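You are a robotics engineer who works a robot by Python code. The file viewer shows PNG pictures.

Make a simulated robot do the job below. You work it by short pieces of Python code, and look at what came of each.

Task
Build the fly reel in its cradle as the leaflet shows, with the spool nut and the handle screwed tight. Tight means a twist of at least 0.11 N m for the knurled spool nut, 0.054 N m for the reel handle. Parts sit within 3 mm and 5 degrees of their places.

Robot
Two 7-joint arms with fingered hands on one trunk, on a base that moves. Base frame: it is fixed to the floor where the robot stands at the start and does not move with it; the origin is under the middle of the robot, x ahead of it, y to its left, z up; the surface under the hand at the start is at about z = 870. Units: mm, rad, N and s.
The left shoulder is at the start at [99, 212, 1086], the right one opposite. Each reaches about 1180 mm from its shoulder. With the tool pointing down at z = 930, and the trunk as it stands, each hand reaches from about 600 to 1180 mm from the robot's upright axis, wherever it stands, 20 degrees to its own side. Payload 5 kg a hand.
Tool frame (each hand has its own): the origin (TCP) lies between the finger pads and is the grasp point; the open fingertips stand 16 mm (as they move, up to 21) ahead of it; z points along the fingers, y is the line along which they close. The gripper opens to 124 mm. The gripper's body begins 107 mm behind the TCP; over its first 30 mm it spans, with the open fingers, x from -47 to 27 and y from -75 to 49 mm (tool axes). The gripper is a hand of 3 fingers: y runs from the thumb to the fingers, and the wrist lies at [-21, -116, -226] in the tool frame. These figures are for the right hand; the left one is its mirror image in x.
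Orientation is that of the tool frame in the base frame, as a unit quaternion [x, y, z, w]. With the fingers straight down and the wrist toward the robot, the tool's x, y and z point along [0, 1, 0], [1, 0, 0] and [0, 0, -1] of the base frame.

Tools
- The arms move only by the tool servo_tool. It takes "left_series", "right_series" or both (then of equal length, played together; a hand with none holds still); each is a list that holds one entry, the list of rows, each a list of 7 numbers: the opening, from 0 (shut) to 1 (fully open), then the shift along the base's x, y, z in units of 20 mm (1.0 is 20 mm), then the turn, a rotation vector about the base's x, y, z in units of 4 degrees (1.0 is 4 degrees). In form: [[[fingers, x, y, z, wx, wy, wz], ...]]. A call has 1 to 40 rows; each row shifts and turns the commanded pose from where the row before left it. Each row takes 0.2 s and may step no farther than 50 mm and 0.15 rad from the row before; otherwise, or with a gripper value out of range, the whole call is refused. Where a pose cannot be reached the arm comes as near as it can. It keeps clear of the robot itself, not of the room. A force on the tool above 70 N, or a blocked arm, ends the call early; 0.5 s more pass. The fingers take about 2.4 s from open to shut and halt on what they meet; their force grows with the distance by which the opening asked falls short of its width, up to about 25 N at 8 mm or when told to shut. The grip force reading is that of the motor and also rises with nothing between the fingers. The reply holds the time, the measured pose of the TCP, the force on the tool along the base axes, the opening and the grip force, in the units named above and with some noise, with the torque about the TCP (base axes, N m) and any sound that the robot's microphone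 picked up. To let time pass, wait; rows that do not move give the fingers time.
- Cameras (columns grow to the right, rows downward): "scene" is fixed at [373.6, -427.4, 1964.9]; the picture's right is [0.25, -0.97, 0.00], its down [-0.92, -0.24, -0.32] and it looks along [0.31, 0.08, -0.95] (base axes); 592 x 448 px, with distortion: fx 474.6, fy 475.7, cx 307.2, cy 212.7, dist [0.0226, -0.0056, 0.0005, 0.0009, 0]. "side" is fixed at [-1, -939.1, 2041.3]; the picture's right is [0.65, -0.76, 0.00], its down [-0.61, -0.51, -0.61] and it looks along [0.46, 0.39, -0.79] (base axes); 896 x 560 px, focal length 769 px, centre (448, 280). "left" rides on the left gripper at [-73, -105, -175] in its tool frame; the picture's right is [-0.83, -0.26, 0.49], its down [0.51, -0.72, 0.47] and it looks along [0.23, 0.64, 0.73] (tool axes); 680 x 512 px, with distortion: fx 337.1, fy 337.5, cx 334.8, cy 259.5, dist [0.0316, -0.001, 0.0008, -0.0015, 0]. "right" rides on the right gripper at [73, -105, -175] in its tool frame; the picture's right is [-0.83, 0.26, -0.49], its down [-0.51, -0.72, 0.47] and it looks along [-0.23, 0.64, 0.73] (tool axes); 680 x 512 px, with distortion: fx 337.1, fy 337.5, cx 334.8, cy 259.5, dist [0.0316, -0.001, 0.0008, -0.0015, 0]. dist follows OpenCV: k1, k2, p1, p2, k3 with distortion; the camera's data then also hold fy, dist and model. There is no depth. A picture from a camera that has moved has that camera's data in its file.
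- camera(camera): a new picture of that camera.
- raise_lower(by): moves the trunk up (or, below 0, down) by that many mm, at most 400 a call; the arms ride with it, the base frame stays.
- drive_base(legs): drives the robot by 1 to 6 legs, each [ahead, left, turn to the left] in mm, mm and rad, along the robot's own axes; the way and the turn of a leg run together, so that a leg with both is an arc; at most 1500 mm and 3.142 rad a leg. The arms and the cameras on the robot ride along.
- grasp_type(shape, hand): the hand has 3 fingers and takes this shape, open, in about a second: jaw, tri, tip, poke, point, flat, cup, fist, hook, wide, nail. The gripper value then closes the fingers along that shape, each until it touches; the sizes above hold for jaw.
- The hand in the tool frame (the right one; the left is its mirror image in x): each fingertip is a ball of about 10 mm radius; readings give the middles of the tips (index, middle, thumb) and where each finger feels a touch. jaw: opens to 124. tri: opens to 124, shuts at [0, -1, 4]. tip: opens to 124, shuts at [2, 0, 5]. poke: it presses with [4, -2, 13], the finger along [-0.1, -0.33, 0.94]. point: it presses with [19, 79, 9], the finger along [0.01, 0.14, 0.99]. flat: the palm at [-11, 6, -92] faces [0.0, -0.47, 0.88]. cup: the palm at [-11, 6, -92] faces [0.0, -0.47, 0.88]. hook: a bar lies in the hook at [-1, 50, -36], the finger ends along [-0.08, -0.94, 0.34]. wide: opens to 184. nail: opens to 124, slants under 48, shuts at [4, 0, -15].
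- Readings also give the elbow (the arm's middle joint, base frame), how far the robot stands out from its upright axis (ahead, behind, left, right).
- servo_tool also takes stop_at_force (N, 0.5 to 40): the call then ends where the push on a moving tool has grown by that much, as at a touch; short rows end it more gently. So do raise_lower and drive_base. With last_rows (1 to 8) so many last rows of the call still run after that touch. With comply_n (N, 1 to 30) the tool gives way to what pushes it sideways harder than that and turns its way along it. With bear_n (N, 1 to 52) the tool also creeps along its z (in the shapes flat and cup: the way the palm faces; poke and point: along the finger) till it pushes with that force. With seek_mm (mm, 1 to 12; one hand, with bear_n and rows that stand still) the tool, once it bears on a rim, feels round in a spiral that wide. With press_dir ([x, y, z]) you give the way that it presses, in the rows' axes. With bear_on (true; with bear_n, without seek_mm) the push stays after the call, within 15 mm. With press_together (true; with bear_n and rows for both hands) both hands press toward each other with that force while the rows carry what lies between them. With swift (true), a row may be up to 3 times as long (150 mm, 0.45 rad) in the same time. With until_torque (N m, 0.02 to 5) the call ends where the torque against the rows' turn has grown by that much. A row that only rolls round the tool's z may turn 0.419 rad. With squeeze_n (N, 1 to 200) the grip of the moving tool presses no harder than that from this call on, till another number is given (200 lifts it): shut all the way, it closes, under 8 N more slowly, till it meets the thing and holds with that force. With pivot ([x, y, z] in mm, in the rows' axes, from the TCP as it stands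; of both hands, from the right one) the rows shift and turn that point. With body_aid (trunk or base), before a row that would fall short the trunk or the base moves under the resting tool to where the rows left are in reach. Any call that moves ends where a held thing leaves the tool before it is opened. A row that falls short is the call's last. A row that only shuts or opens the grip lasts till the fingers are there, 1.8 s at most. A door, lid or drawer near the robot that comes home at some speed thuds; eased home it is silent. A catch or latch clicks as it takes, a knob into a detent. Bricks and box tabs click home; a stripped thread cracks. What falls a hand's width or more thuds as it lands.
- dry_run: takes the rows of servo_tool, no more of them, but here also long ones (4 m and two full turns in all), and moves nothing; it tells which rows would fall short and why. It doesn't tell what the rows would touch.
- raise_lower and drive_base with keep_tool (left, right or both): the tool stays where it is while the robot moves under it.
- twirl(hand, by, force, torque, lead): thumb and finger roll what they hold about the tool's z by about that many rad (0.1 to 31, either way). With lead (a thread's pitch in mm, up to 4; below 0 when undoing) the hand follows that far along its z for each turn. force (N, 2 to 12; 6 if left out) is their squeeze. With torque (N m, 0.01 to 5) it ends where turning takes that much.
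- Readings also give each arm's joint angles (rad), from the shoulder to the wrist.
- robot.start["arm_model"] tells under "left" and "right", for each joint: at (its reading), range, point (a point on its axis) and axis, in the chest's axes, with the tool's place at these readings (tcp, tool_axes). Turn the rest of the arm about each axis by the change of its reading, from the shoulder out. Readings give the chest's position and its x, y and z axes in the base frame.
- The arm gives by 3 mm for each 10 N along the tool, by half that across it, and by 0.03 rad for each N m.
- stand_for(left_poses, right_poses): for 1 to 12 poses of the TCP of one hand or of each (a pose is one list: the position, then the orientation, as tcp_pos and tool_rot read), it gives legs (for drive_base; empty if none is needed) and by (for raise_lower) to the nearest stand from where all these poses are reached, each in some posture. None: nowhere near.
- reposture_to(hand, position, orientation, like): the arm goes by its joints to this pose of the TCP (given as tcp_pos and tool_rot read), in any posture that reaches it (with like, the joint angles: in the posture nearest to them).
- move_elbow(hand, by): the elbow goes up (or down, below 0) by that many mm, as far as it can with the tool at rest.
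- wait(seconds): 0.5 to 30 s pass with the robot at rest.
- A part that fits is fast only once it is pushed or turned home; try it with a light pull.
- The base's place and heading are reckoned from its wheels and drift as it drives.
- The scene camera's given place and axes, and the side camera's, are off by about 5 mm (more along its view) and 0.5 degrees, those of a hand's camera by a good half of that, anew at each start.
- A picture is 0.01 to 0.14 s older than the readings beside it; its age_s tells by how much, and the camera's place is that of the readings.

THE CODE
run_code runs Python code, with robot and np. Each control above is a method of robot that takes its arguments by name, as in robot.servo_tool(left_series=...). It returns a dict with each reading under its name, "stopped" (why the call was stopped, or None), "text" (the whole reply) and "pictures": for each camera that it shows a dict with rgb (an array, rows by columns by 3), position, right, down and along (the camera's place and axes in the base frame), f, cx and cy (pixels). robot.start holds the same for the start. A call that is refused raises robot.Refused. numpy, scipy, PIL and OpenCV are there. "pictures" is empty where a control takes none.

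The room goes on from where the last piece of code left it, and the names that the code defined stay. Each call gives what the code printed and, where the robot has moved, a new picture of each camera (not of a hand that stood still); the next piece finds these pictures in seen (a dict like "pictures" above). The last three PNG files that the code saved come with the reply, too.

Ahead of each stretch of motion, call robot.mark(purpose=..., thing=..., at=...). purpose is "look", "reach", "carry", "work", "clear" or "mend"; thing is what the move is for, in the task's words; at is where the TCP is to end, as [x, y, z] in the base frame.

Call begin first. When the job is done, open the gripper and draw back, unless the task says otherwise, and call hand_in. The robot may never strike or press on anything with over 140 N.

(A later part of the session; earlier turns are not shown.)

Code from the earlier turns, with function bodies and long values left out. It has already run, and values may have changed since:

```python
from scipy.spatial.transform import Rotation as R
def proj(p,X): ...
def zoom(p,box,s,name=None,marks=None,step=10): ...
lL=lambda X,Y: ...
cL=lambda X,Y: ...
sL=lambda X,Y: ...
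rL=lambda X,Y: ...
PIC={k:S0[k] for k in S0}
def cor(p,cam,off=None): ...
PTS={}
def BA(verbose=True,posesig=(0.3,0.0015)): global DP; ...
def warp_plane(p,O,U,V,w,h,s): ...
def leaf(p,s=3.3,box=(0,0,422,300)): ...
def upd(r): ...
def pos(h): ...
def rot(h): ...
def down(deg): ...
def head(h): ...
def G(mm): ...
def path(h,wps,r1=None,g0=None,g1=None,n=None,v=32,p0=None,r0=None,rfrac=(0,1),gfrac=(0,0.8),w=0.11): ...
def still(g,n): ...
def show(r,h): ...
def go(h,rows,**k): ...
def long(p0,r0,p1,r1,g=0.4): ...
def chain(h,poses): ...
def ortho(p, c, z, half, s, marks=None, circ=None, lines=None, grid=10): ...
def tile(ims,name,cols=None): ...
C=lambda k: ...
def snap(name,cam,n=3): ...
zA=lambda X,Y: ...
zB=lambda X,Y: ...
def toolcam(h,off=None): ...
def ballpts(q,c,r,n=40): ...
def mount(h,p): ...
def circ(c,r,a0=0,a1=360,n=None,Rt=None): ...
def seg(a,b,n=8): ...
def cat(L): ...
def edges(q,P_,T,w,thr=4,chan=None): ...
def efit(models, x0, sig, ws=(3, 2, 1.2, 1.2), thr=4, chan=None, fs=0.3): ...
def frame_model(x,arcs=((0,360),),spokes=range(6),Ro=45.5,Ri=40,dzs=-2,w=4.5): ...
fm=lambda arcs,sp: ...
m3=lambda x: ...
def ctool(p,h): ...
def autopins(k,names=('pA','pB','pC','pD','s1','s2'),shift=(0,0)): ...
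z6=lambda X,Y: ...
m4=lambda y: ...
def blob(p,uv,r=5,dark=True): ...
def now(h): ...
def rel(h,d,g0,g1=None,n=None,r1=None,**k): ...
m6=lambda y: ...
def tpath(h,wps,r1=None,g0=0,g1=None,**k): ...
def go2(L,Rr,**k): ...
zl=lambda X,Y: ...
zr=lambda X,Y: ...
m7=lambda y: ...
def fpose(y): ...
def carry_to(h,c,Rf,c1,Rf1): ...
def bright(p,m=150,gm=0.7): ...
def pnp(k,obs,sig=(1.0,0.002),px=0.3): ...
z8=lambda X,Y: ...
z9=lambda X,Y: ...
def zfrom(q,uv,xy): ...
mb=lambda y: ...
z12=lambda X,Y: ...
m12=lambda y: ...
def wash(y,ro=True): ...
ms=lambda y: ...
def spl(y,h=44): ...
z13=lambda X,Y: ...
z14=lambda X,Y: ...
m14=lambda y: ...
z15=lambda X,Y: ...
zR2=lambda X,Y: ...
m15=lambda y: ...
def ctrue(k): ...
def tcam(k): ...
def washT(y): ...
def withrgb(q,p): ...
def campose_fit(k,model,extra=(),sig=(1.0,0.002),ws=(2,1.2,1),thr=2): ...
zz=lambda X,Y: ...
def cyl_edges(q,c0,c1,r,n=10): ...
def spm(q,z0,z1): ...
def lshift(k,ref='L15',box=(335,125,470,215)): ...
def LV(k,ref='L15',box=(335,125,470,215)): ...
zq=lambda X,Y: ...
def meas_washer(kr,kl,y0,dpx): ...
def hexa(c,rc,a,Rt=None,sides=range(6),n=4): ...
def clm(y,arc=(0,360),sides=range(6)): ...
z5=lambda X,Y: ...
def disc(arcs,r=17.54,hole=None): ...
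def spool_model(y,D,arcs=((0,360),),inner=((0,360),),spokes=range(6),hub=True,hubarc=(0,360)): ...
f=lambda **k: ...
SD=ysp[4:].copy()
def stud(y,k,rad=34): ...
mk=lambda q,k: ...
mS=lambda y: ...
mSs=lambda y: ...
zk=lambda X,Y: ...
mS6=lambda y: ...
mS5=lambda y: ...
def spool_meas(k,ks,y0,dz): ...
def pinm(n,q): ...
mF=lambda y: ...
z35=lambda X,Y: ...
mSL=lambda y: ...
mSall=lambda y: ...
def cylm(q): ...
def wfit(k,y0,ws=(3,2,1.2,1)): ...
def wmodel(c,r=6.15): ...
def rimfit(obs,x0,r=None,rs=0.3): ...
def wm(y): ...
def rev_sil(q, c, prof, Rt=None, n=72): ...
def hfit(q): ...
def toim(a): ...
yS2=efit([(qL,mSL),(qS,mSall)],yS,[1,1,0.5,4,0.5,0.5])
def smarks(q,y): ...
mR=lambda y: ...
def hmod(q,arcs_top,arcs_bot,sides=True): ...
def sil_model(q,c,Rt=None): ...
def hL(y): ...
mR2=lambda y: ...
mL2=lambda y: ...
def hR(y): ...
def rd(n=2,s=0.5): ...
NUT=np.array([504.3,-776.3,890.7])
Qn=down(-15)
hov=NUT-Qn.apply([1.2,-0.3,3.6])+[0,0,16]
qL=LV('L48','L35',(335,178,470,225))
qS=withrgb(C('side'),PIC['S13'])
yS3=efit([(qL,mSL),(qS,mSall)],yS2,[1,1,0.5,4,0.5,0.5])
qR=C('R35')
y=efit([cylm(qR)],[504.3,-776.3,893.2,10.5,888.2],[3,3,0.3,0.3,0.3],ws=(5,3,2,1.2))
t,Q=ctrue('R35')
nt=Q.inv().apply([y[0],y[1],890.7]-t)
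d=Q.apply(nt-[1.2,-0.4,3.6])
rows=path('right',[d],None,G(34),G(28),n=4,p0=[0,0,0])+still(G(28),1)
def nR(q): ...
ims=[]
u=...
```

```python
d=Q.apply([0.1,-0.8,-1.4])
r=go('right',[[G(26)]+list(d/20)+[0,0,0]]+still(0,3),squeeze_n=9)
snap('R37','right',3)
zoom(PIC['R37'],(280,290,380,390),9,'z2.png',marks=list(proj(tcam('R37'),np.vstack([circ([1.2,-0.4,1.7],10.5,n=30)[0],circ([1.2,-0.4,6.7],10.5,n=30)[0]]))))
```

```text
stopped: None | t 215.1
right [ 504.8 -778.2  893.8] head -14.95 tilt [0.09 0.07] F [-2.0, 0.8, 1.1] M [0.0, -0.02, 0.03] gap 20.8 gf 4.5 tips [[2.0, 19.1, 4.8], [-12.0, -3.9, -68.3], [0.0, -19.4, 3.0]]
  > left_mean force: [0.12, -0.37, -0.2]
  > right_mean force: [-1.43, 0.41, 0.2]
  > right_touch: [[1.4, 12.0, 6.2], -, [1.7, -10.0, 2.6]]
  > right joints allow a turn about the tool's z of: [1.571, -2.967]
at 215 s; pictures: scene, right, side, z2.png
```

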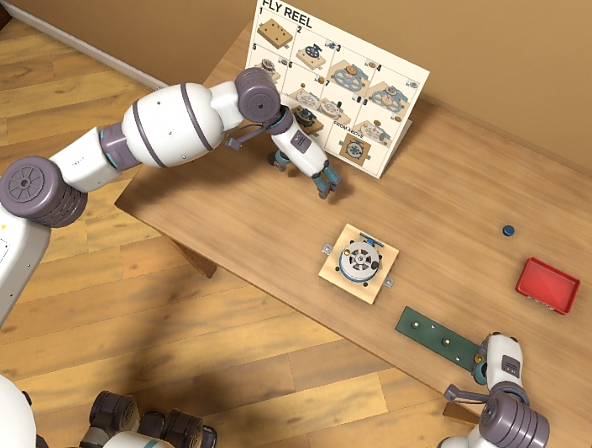

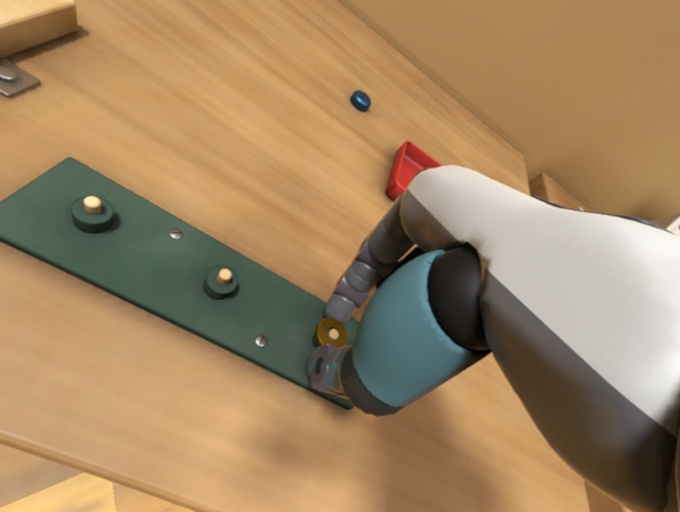

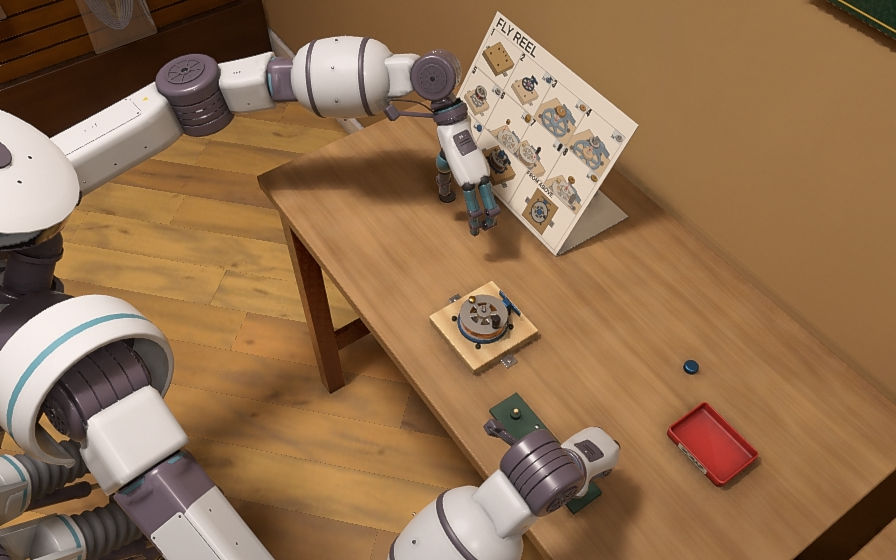

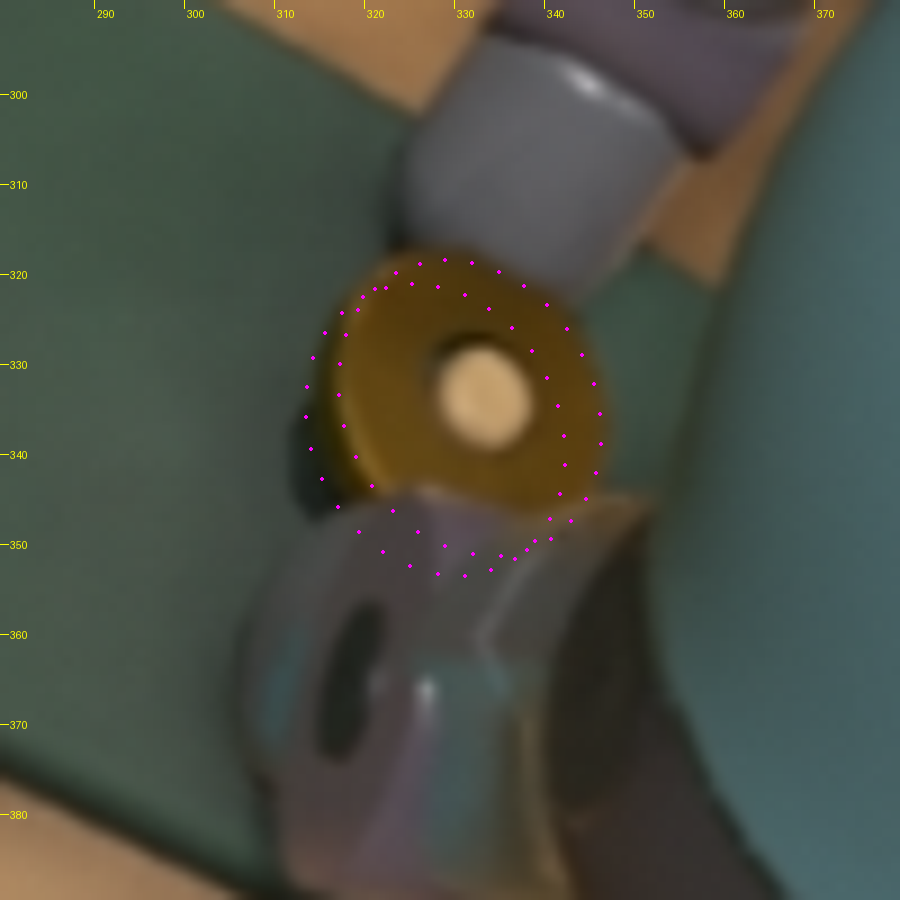

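```python
robot.mark(purpose="carry",thing="spool nut onto the spindle",at=[647.5,-480.5,955])
r=go('right',still(0,1)+[[0,0,0,2/20,0,0,0],[0,0,0,4/20,0,0,0],[0,0,0,7/20,0,0,0],[0,0,0,9/20,0,0,0]])
snap('R38','right',3)
zoom(PIC['R38'],(280,290,380,390),9,'z2.png',marks=list(proj(tcam('R38'),np.vstack([circ([1.2,-0.4,1.7],10.5,n=30)[0],circ([1.2,-0.4,6.7],10.5,n=30)[0]]))))
```

```text
stopped: None | t 216.7
right [ 504.7 -779.2  915.2] head -14.95 tilt [0.09 0.07] F [-0.3, -0.1, 0.6] M [0.0, -0.03, 0.02] gap 21.1 gf 4.2 tips [[2.0, 19.1, 4.8], [-11.8, -3.8, -66.8], [0.0, -19.4, 3.0]]
  > right_touch: [[1.2, 10.9, 3.9], -, [1.8, -9.7, 3.0]]
  > right joints allow a turn about the tool's z of: [1.571, -2.967]
at 217 s; pictures: scene, right, side, z2.png
```

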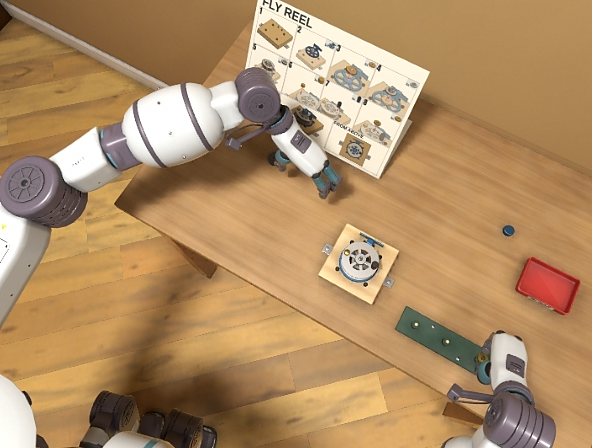

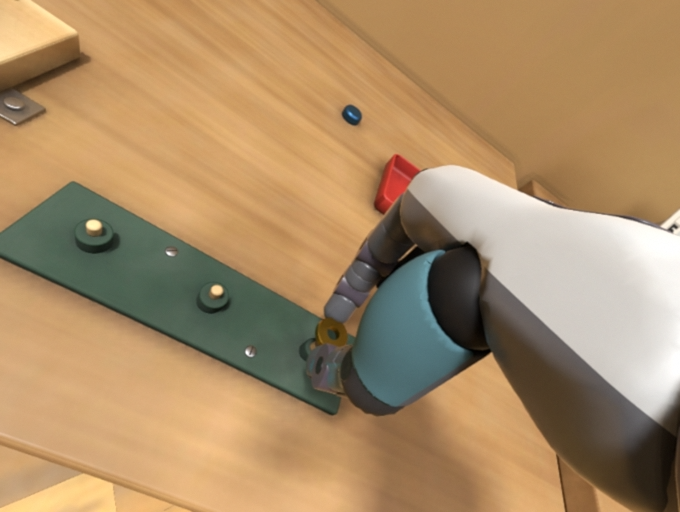

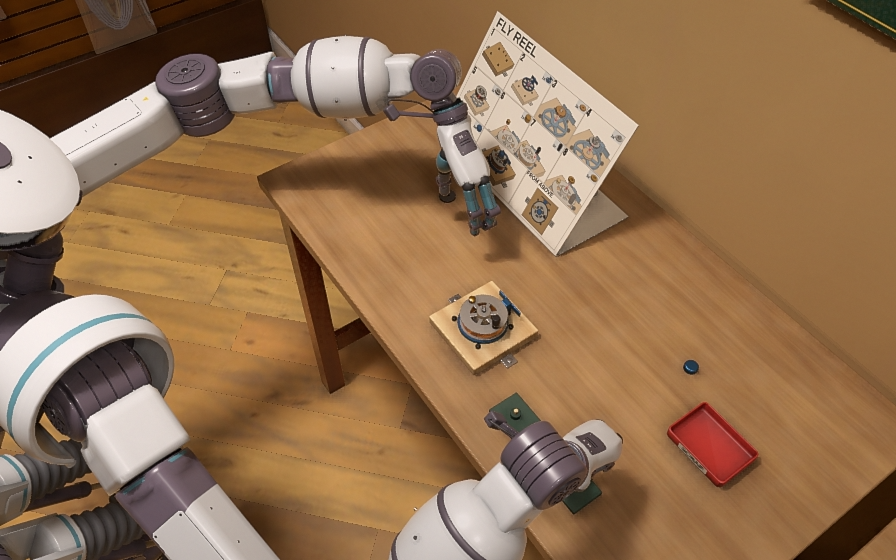

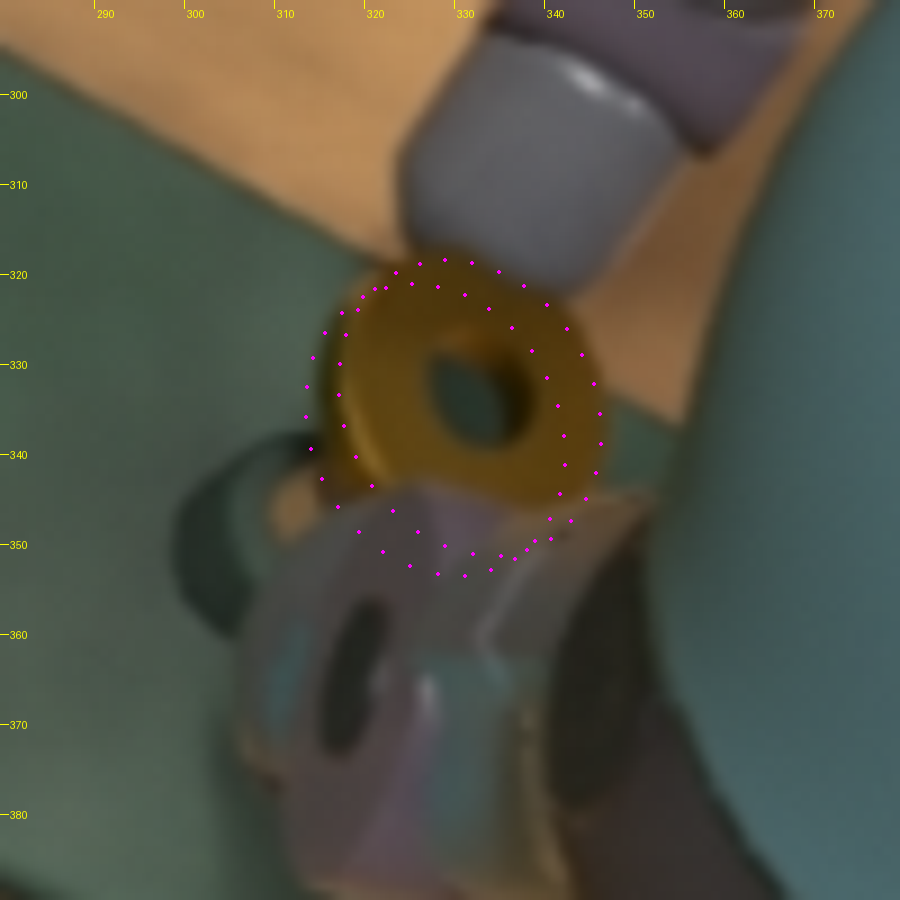

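```python
NT=np.array([1.2,0.6,6.6])  # nut's bottom centre in the tool frame
SPT=np.array([647.9,-478.8,945.0])
tg=SPT+[0,0,4]-Qn.apply(NT)
robot.mark(purpose="carry",thing="spool nut onto the spindle",at=list(tg))
rows=tpath('right',[[515,-755,945],[610,-570,980],[642,-495,982],tg+[0,-1,14],tg],Qn,0,0,n=18)
r=go('right',rows)
snap('R39','right',3);snap('L49','left',3)
zoom(PIC['R39'],(240,260,400,400),6,'z1.png')
zoom(PIC['L49'],(325,72,425,172),9,'z2.png')
```

```text
stopped: None | t 220.7
right [ 646.5 -481.4  955.3] head -14.95 tilt [0.09 0.07] F [-0.4, -1.0, 0.1] M [0.0, -0.02, -0.02] gap 17.7 gf 3.4 tips [[2.0, 19.1, 4.8], [-11.6, -2.8, -68.9], [0.0, -19.4, 3.0]]
  > right_touch: [[0.5, 11.1, 4.9], -, [2.0, -9.8, 3.7]]
  > right joints allow a turn about the tool's z of: [2.443, -3.665]
at 221 s; pictures: scene, right, side, z1.png, z2.png
```

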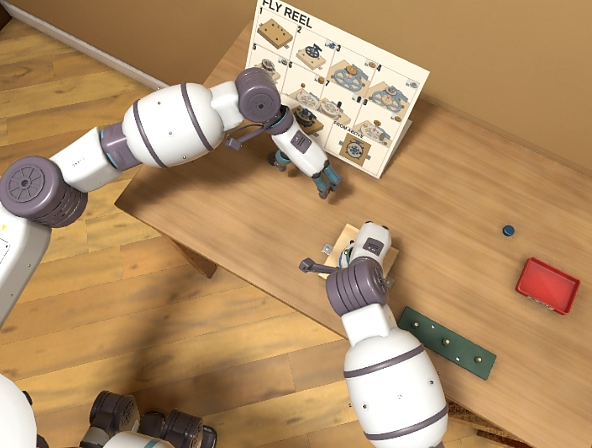

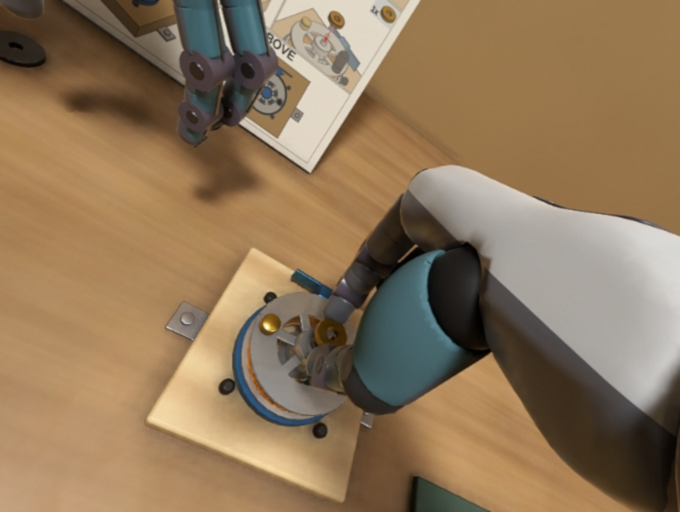

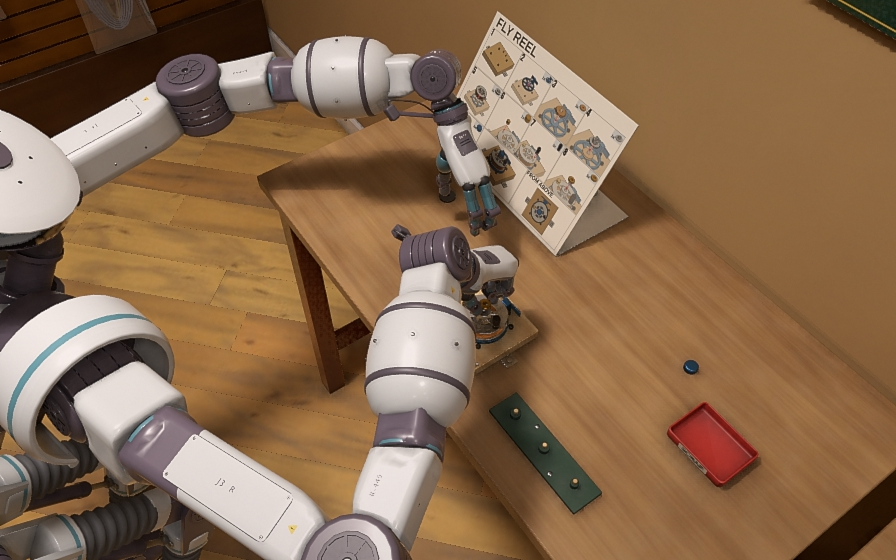

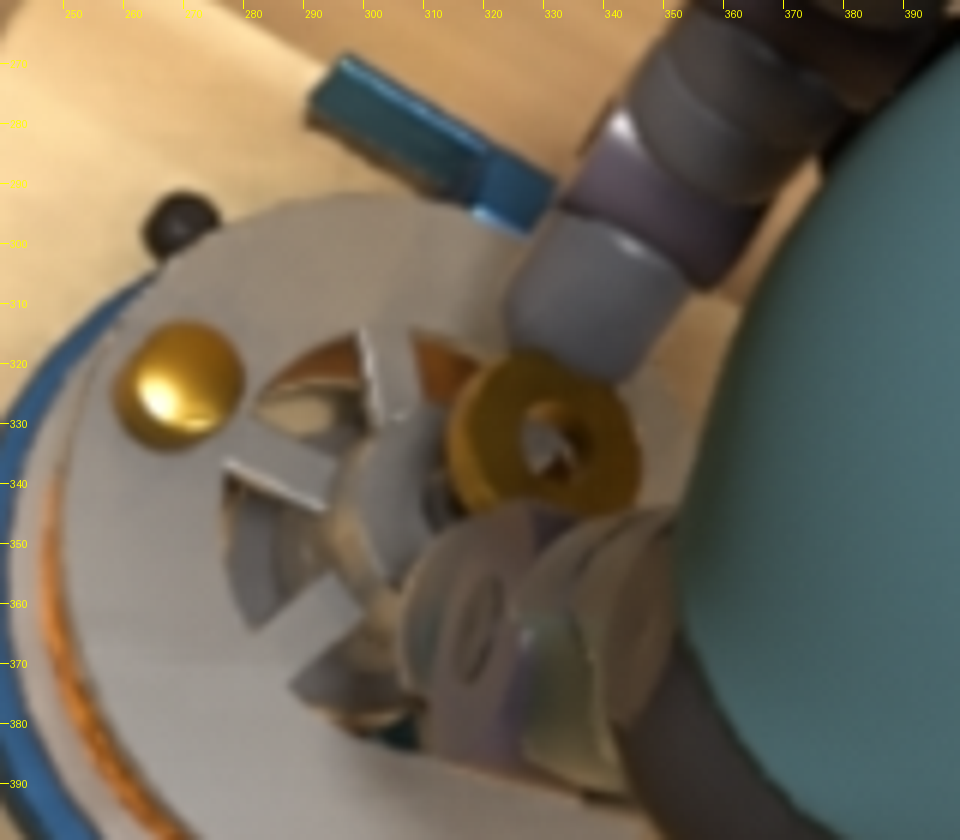

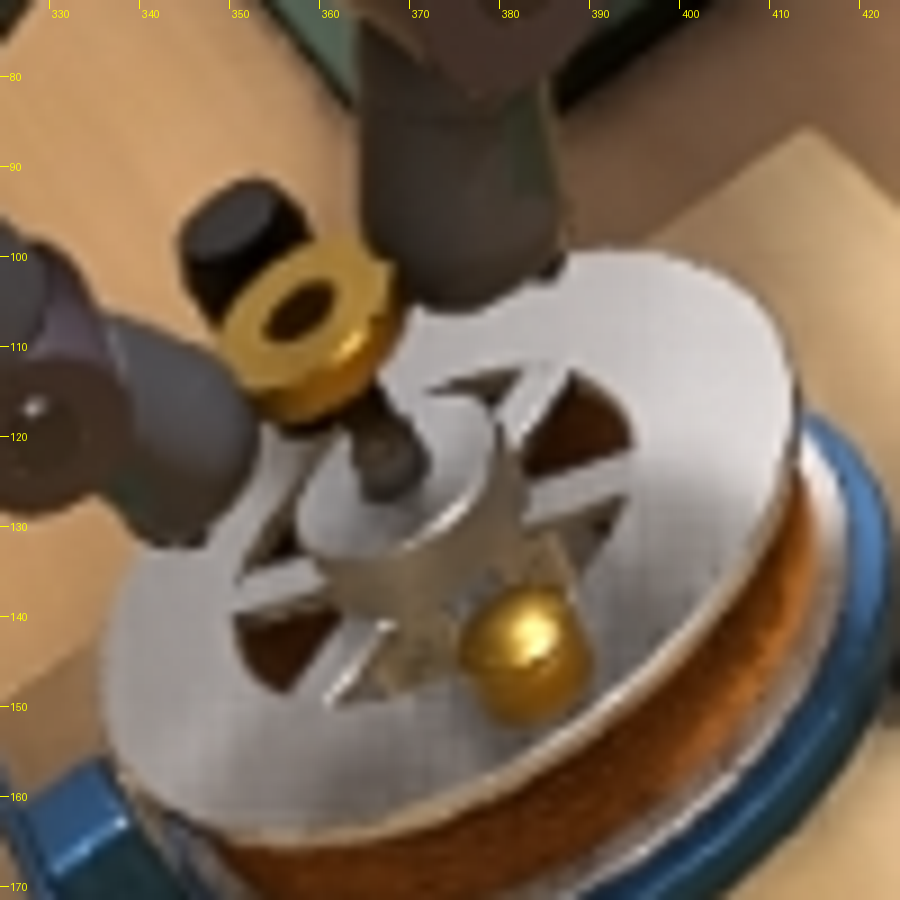

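```python
for n in ('pA','pC','pD','tabL'): print(n,proj(C('R39'),PTS[n]).round(1))
qR=C('R39')
mR3=lambda y:spool_model(list(y[:6]),SD,arcs=[(-10,150)],spokes=[0,1,5],hub=False)
x0=yS3.copy();x0[2]+=0.3
yR=efit([(qR,mR3)],x0,[3,3,0.3,0.5,0.2,0.2],ws=(5,3,2,1.2,1.2))
qR=dict(qR); qR['position']=qR['position']-(yR-yS3)[:3]
qL=LV('L49','L35',(335,178,470,225))
def nutm(q,top,bot,hole=True):
    def fn(y):
        Rt=R.from_euler('xy',y[3:5],degrees=True);c=np.array(y[:3]);a=sil_model(q,c)
        L=[circ(c+Rt.apply([0,0,5]),10.5,a+a0,a+a1,Rt=Rt,n=10) for a0,a1 in top]+[circ(c,10.5,a+a0,a+a1,Rt=Rt,n=8) for a0,a1 in bot]
        if hole: L.append(circ(c+Rt.apply([0,0,5]),y[5],Rt=Rt,n=16))
        return cat(L)
    return (q,fn)
ms=[nutm(qR,[(130,260)],[(-80,0)]),nutm(qL,[(90,270)],[(-70,70)])]
yn=efit(ms,[647.9,-478.8,947.5,0,0,4],[2,2,2,5,5,0.5])
zoom(qR,(300,305,360,365),15,'z1.png',marks=list(proj(qR,ms[0][1](yn)[0])))
sp=np.vstack([circ(SPT,2.9,n=12)[0],circ(SPT-[0,0,10.6],3.9,n=12)[0],circ(SPT-[0,0,14.5],3.9,n=12)[0]])
zoom(qL,(340,90,385,135),20,'z2.png',marks=list(proj(qL,ms[1][1](yn)[0])))
q48=LV('L48','L35',(335,178,470,225)); q34=C('R34')
tile([zoom(q48,(350,100,385,135),14,marks=list(proj(q48,sp))),zoom(withrgb(C('side'),PIC['S13']),(473,298,493,318),24.5,marks=list(proj(C('side'),sp)))],'z3.png',2)
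```

```text
pA [[269.8 296.8]]
pC [[226.7 385.3]]
pD [[319.9 429.1]]
tabL [[184.7 317.9]]
fit [ 647.85 -479.7   920.48   77.04   -0.38    0.1 ] +- [0.13 0.2  0.51 0.33 0.24 0.19] n 65 med|r| 0.24
fit [ 648.8  -479.64  948.61    0.12    1.6     4.28] +- [0.1  0.13 0.11 0.76 0.98 0.08] n 67 med|r| 0.16
at 221 s; pictures: z1.png, z2.png, z3.png
```

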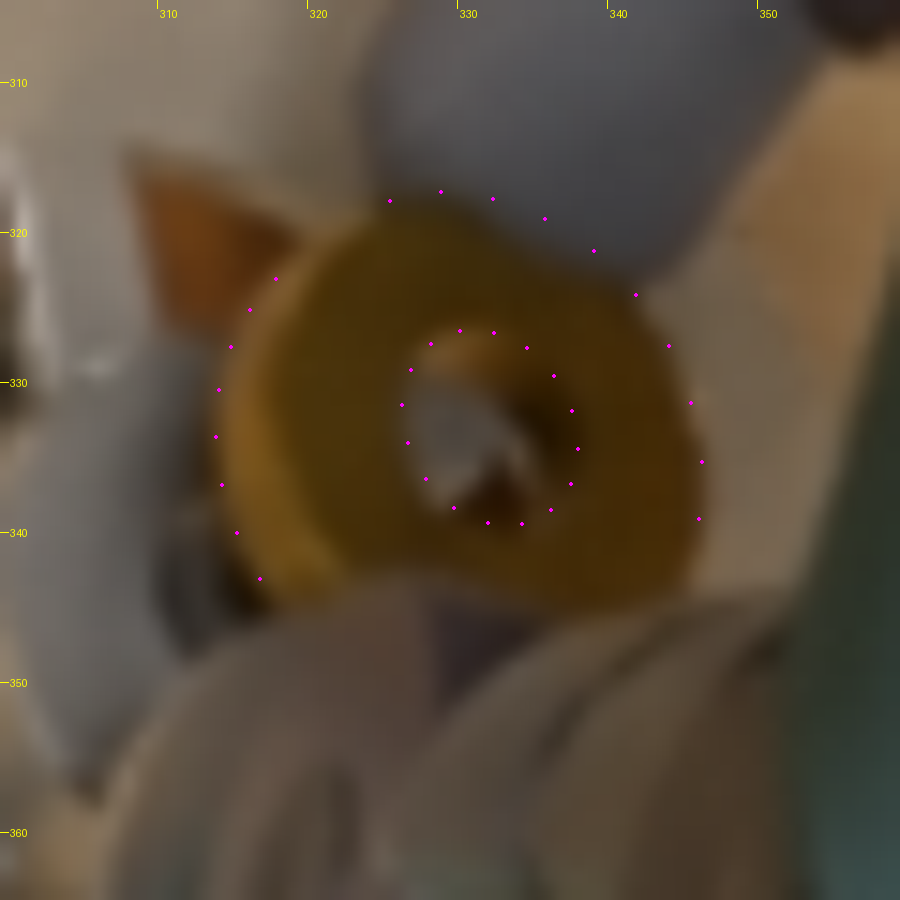

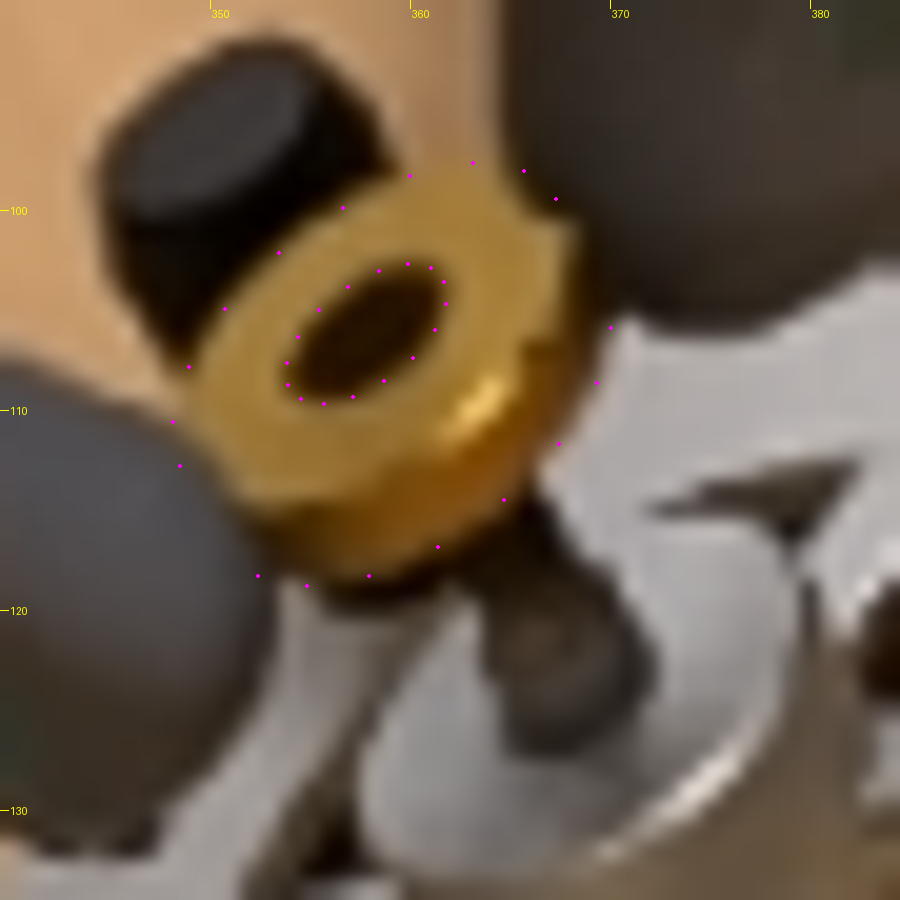

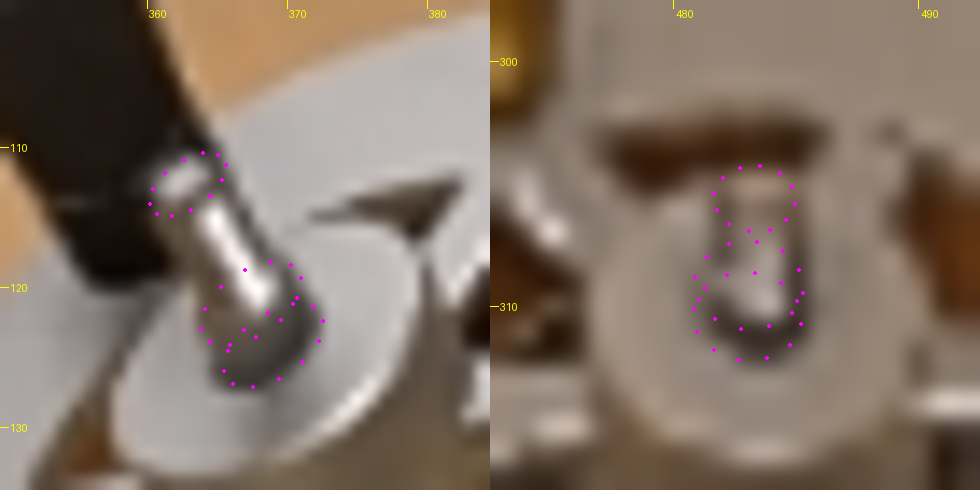

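```python
robot.mark(purpose="carry",thing="spool nut onto the spindle",at=[646.5,-480,941])
rows=[[0,-0.8/20,0.7/20,-0.5/20,0,0,0]]+[[0,0,0,-1.5/20,0,0,0]]*6+[[0,0,0,-1.0/20,0,0,0]]*8
r=go('right',rows,stop_at_force=2.5)
snap('R40','right',3);snap('L50','left',3)
qL=LV('L50','L35',(335,178,470,225))
zoom(PIC['R40'],(280,290,380,390),9,'z1.png')
zoom(qL,(335,95,395,155),15,'z2.png',marks=list(proj(qL,sp)))
```

```text
stopped: stopped in row 15 (right hand): the force on the tool changed by as much as was asked; the commanded pose now lies on the row's line, as far along as the tool got | t 224.2
right [ 647.6 -479.9  940.2] head -14.95 tilt [0.09 0.07] F [0.1, 0.0, 1.4] M [-0.01, 0.0, -0.02] gap 19.9 gf 5.3 tips [[2.4, 17.2, 4.2], [-11.6, -2.8, -68.9], [0.4, -17.8, 3.1]]
  > right_touch: [[0.9, 11.1, 6.2], -, [1.5, -10.1, 4.8]]
  > right joints allow a turn about the tool's z of: [2.443, -3.665]
  > stopped in row 15 (right hand): the force on the tool changed by as much as was asked; the commanded pose now lies on the row's line, as far along as the tool got
at 224 s; pictures: scene, right, side, z1.png, z2.png
```

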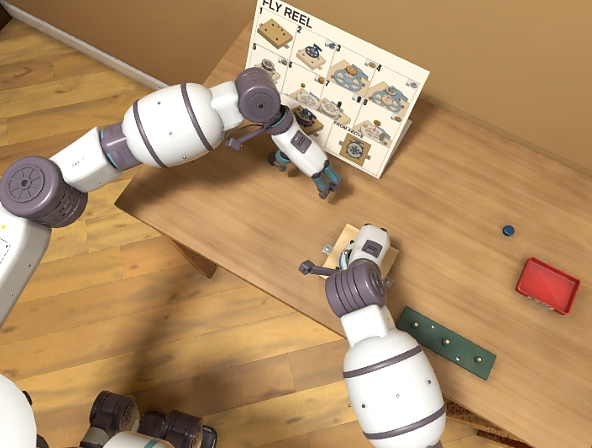

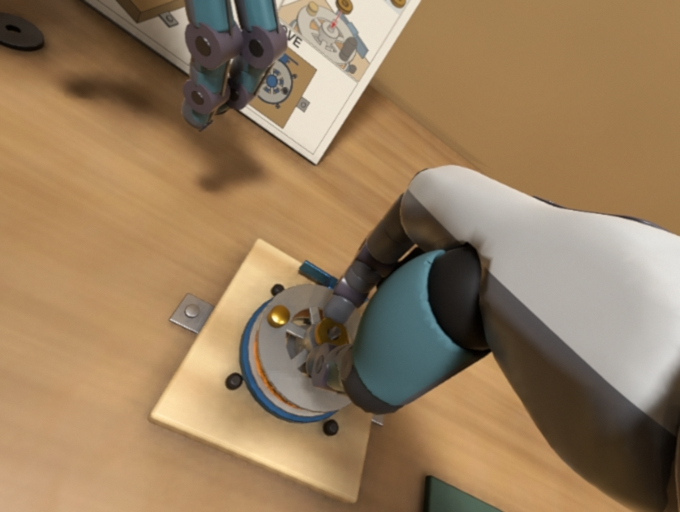

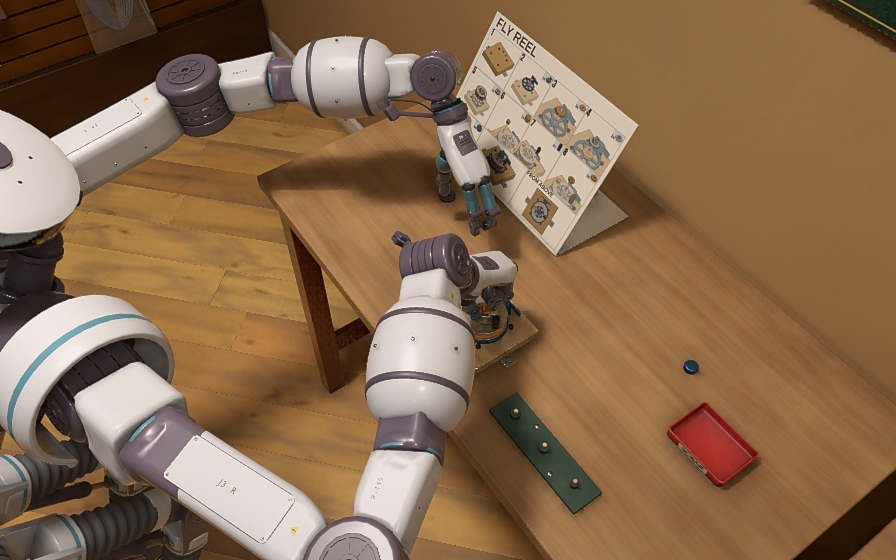

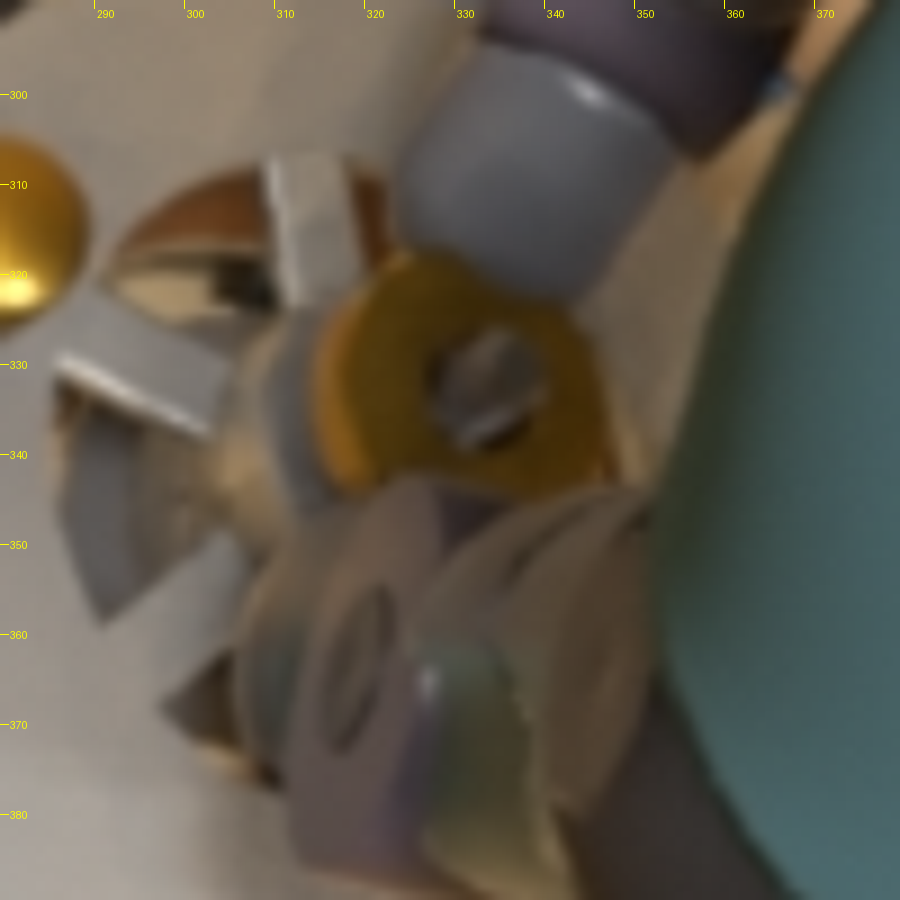

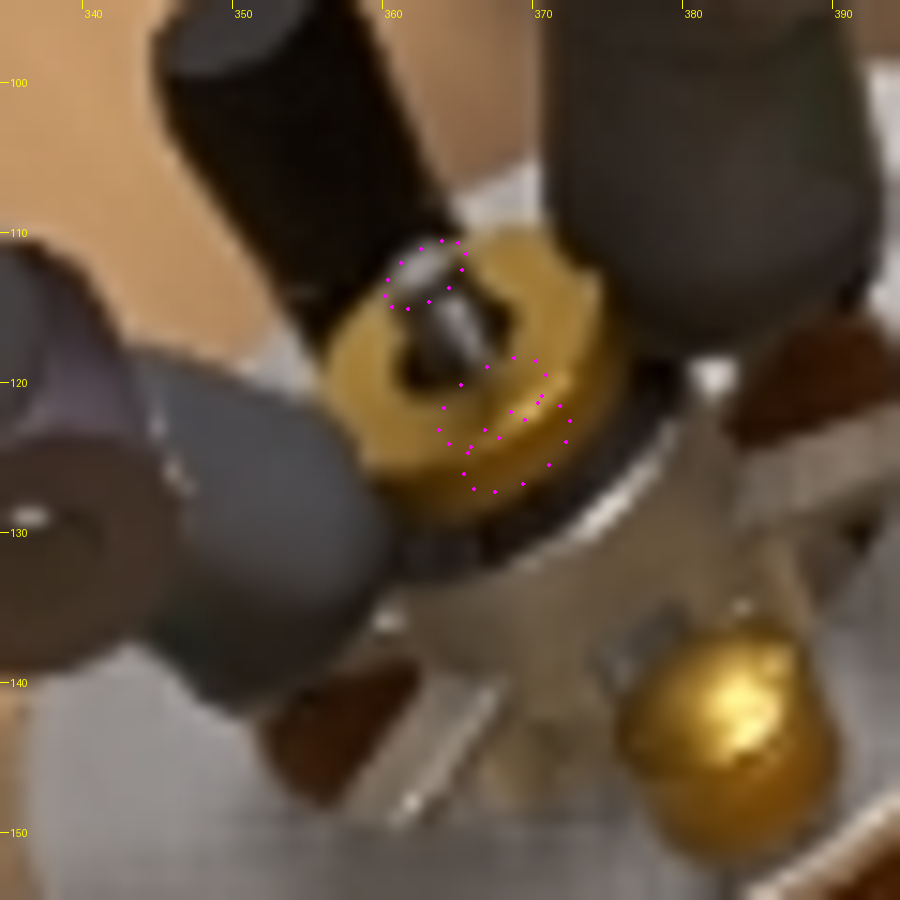

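```python
def nutL(k,z0):
    q=LV(k,'L35',(335,178,470,225))
    m=nutm(q,[(100,150),(215,260)],[(-60,60)],hole=False)
    def fn(y):
        c=np.array(y[:3]);a=sil_model(q,c)
        return cat([m[1](y),circ(c+[0,0,5],4.28,a-80,a+80,n=8)])
    y=efit([(q,fn)],[648.1,-479.0,z0,0,0,4.28],[0.6,0.2,2,1,1,0.1])
    return q,y,proj(q,fn(y)[0])
q,y,P=nutL('L50',934.4)
zoom(q,(345,100,390,145),20,'z2.png',marks=list(P))
for n in ('pA','pC','pD','tabL'): print(n,proj(C('R40'),PTS[n]).round(1))
print(ctrue('R40')[0])
qR=C('R40'); x0=yS3.copy();x0[2]+=0.3
yR=efit([(qR,mR3)],x0,[3,3,1,0.5,0.2,0.2],ws=(5,3,2,1.2,1.2))
```

```text
fit [ 648.31 -479.01  934.44   -0.11   -0.11    4.28] +- [0.16 0.2  0.17 0.72 0.84 0.1 ] n 34 med|r| 0.14
pA [[277.5 290.9]]
pC [[234.2 382.1]]
pD [[331.1 428.1]]
tabL [[189.6 312.3]]
[ 647.32 -479.2   941.71]
fit [ 648.43 -478.86  921.38   76.63   -0.38    0.14] +- [0.16 0.24 0.59 0.32 0.24 0.19] n 60 med|r| 0.25
at 224 s; pictures: z2.png
```

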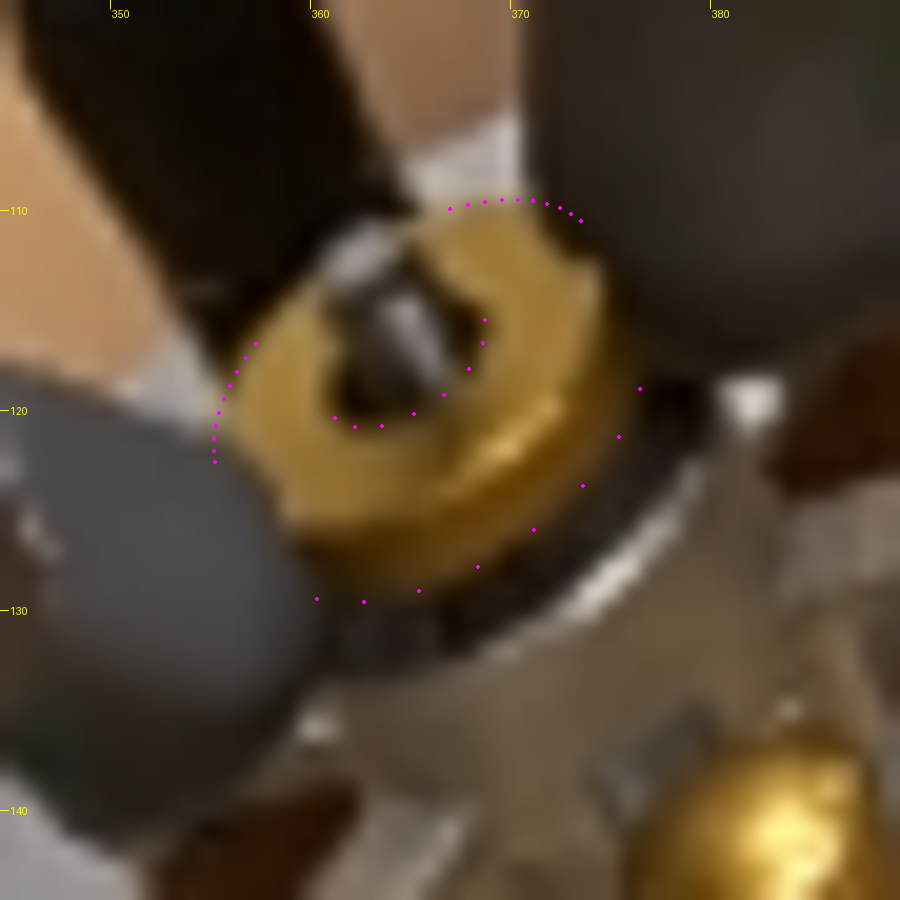

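```python
robot.mark(purpose="work",thing="screw the spool nut tight",at=[647.5,-479.8,941])
r=upd(robot.twirl(hand='right',by=10,force=8,torque=0.15,lead=0.2)); show(r,'right')
snap('R41','right',3);snap('L51','left',3)
q,y,P=nutL('L51',932.5)
zoom(q,(325,80,425,175),9,'z2.png',marks=list(P))
zoom(PIC['R41'],(240,260,400,400),6,'z1.png')
```

```text
stopped: None | t 250.6
right [ 647.6 -480.   939.7] head -14.95 tilt [0.09 0.07] F [0.1, -0.4, -0.2] M [-0.02, 0.0, 0.03] gap 24.1 gf 0.1 tips [[8.9, 21.0, 3.8], [-11.7, -4.1, -60.4], [-4.9, -20.2, 3.4]]
  > fingers rolled: 10.018
  > strokes: 13
fit [ 647.29 -478.96  930.21   -0.49    0.5     4.28] +- [0.17 0.21 0.19 0.88 1.12 0.1 ] n 35 med|r| 0.15
at 251 s; pictures: scene, right, side, z2.png, z1.png
```

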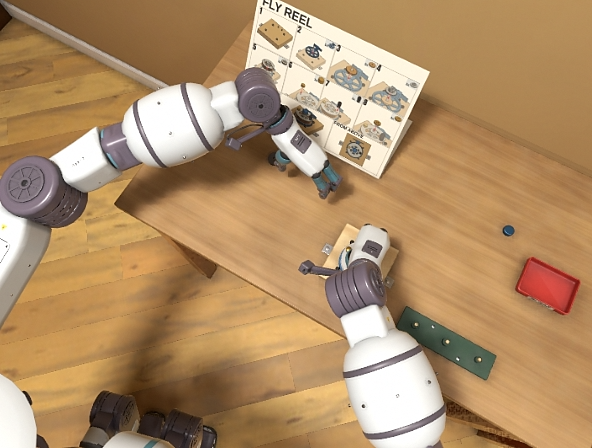

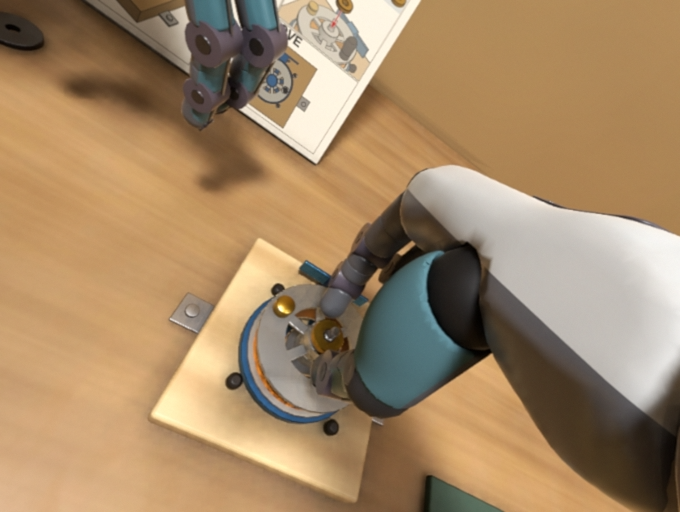

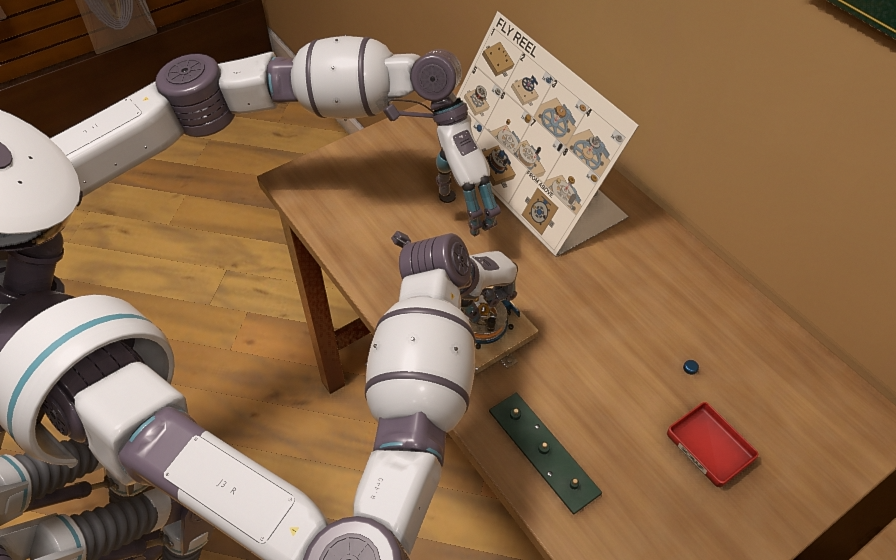

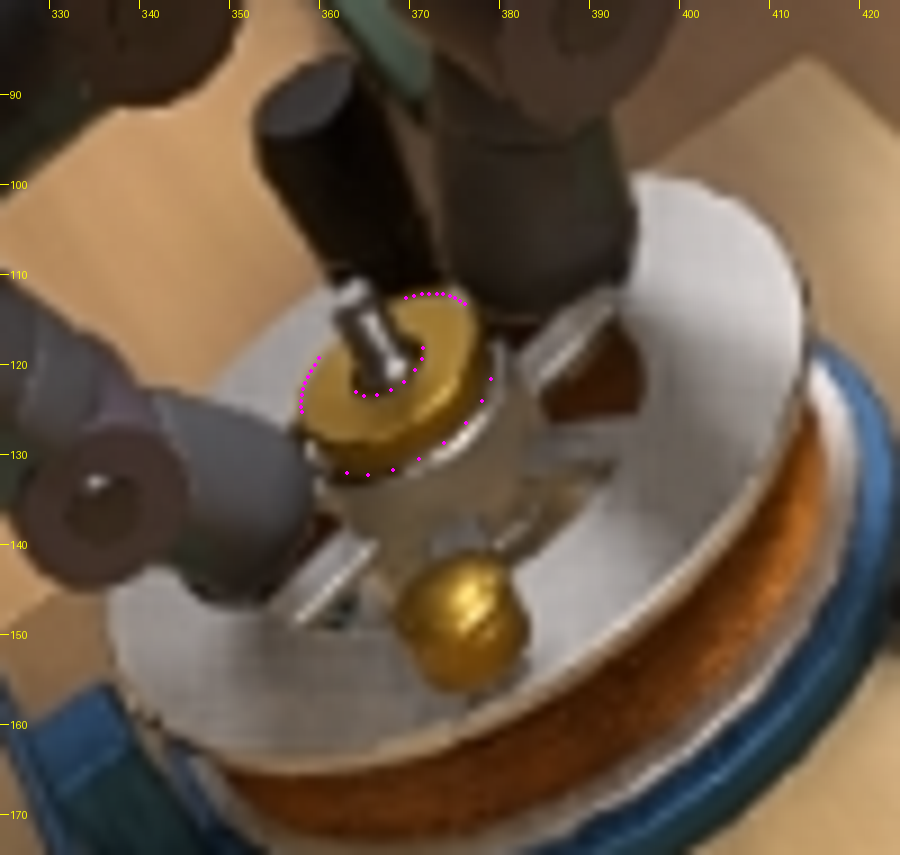

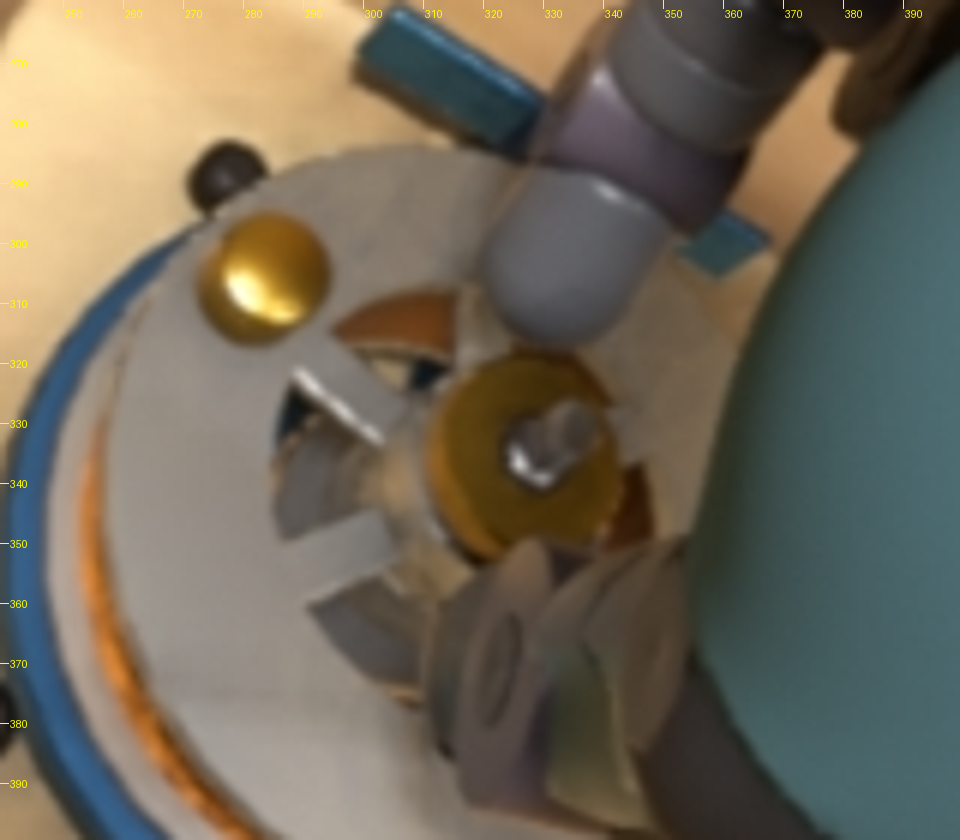

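```python
robot.mark(purpose="work",thing="screw the spool nut tight",at=[647.5,-479.8,941])
r=go('right',[[G(24),0,0,1.4/20,0,0,0]]+still(0,3),squeeze_n=18)
snap('R42','right',3);snap('L52','left',3)
q,y,P=nutL('L52',931)
zoom(q,(340,100,400,155),16,'z2.png',marks=list(P))
zoom(PIC['R42'],(280,290,380,390),9,'z1.png')
```

```text
stopped: None | t 252.3
right [ 647.1 -480.3  945.8] head -15.11 tilt [0.41 0.03] F [0.7, -1.5, 7.0] M [0.0, -0.06, -0.02] gap 12.3 gf 18.7 tips [[4.0, 11.7, 4.2], [-12.6, -5.0, -68.2], [-0.1, -12.0, 2.1]]
  > left_mean force: [0.04, -0.1, 0.03]
  > right_mean force: [1.24, -0.8, 6.31]
  > right_touch: [[2.8, 7.5, 4.7], -, [0.2, -4.6, 2.8]]
  > right joints allow a turn about the tool's z of: [2.443, -3.665]
fit [ 644.45 -478.99  927.24   12.71    3.61    4.28] +- [0.21 0.2  0.21 1.08 1.24 0.1 ] n 36 med|r| 0.35
at 252 s; pictures: scene, right, side, z2.png, z1.png
```

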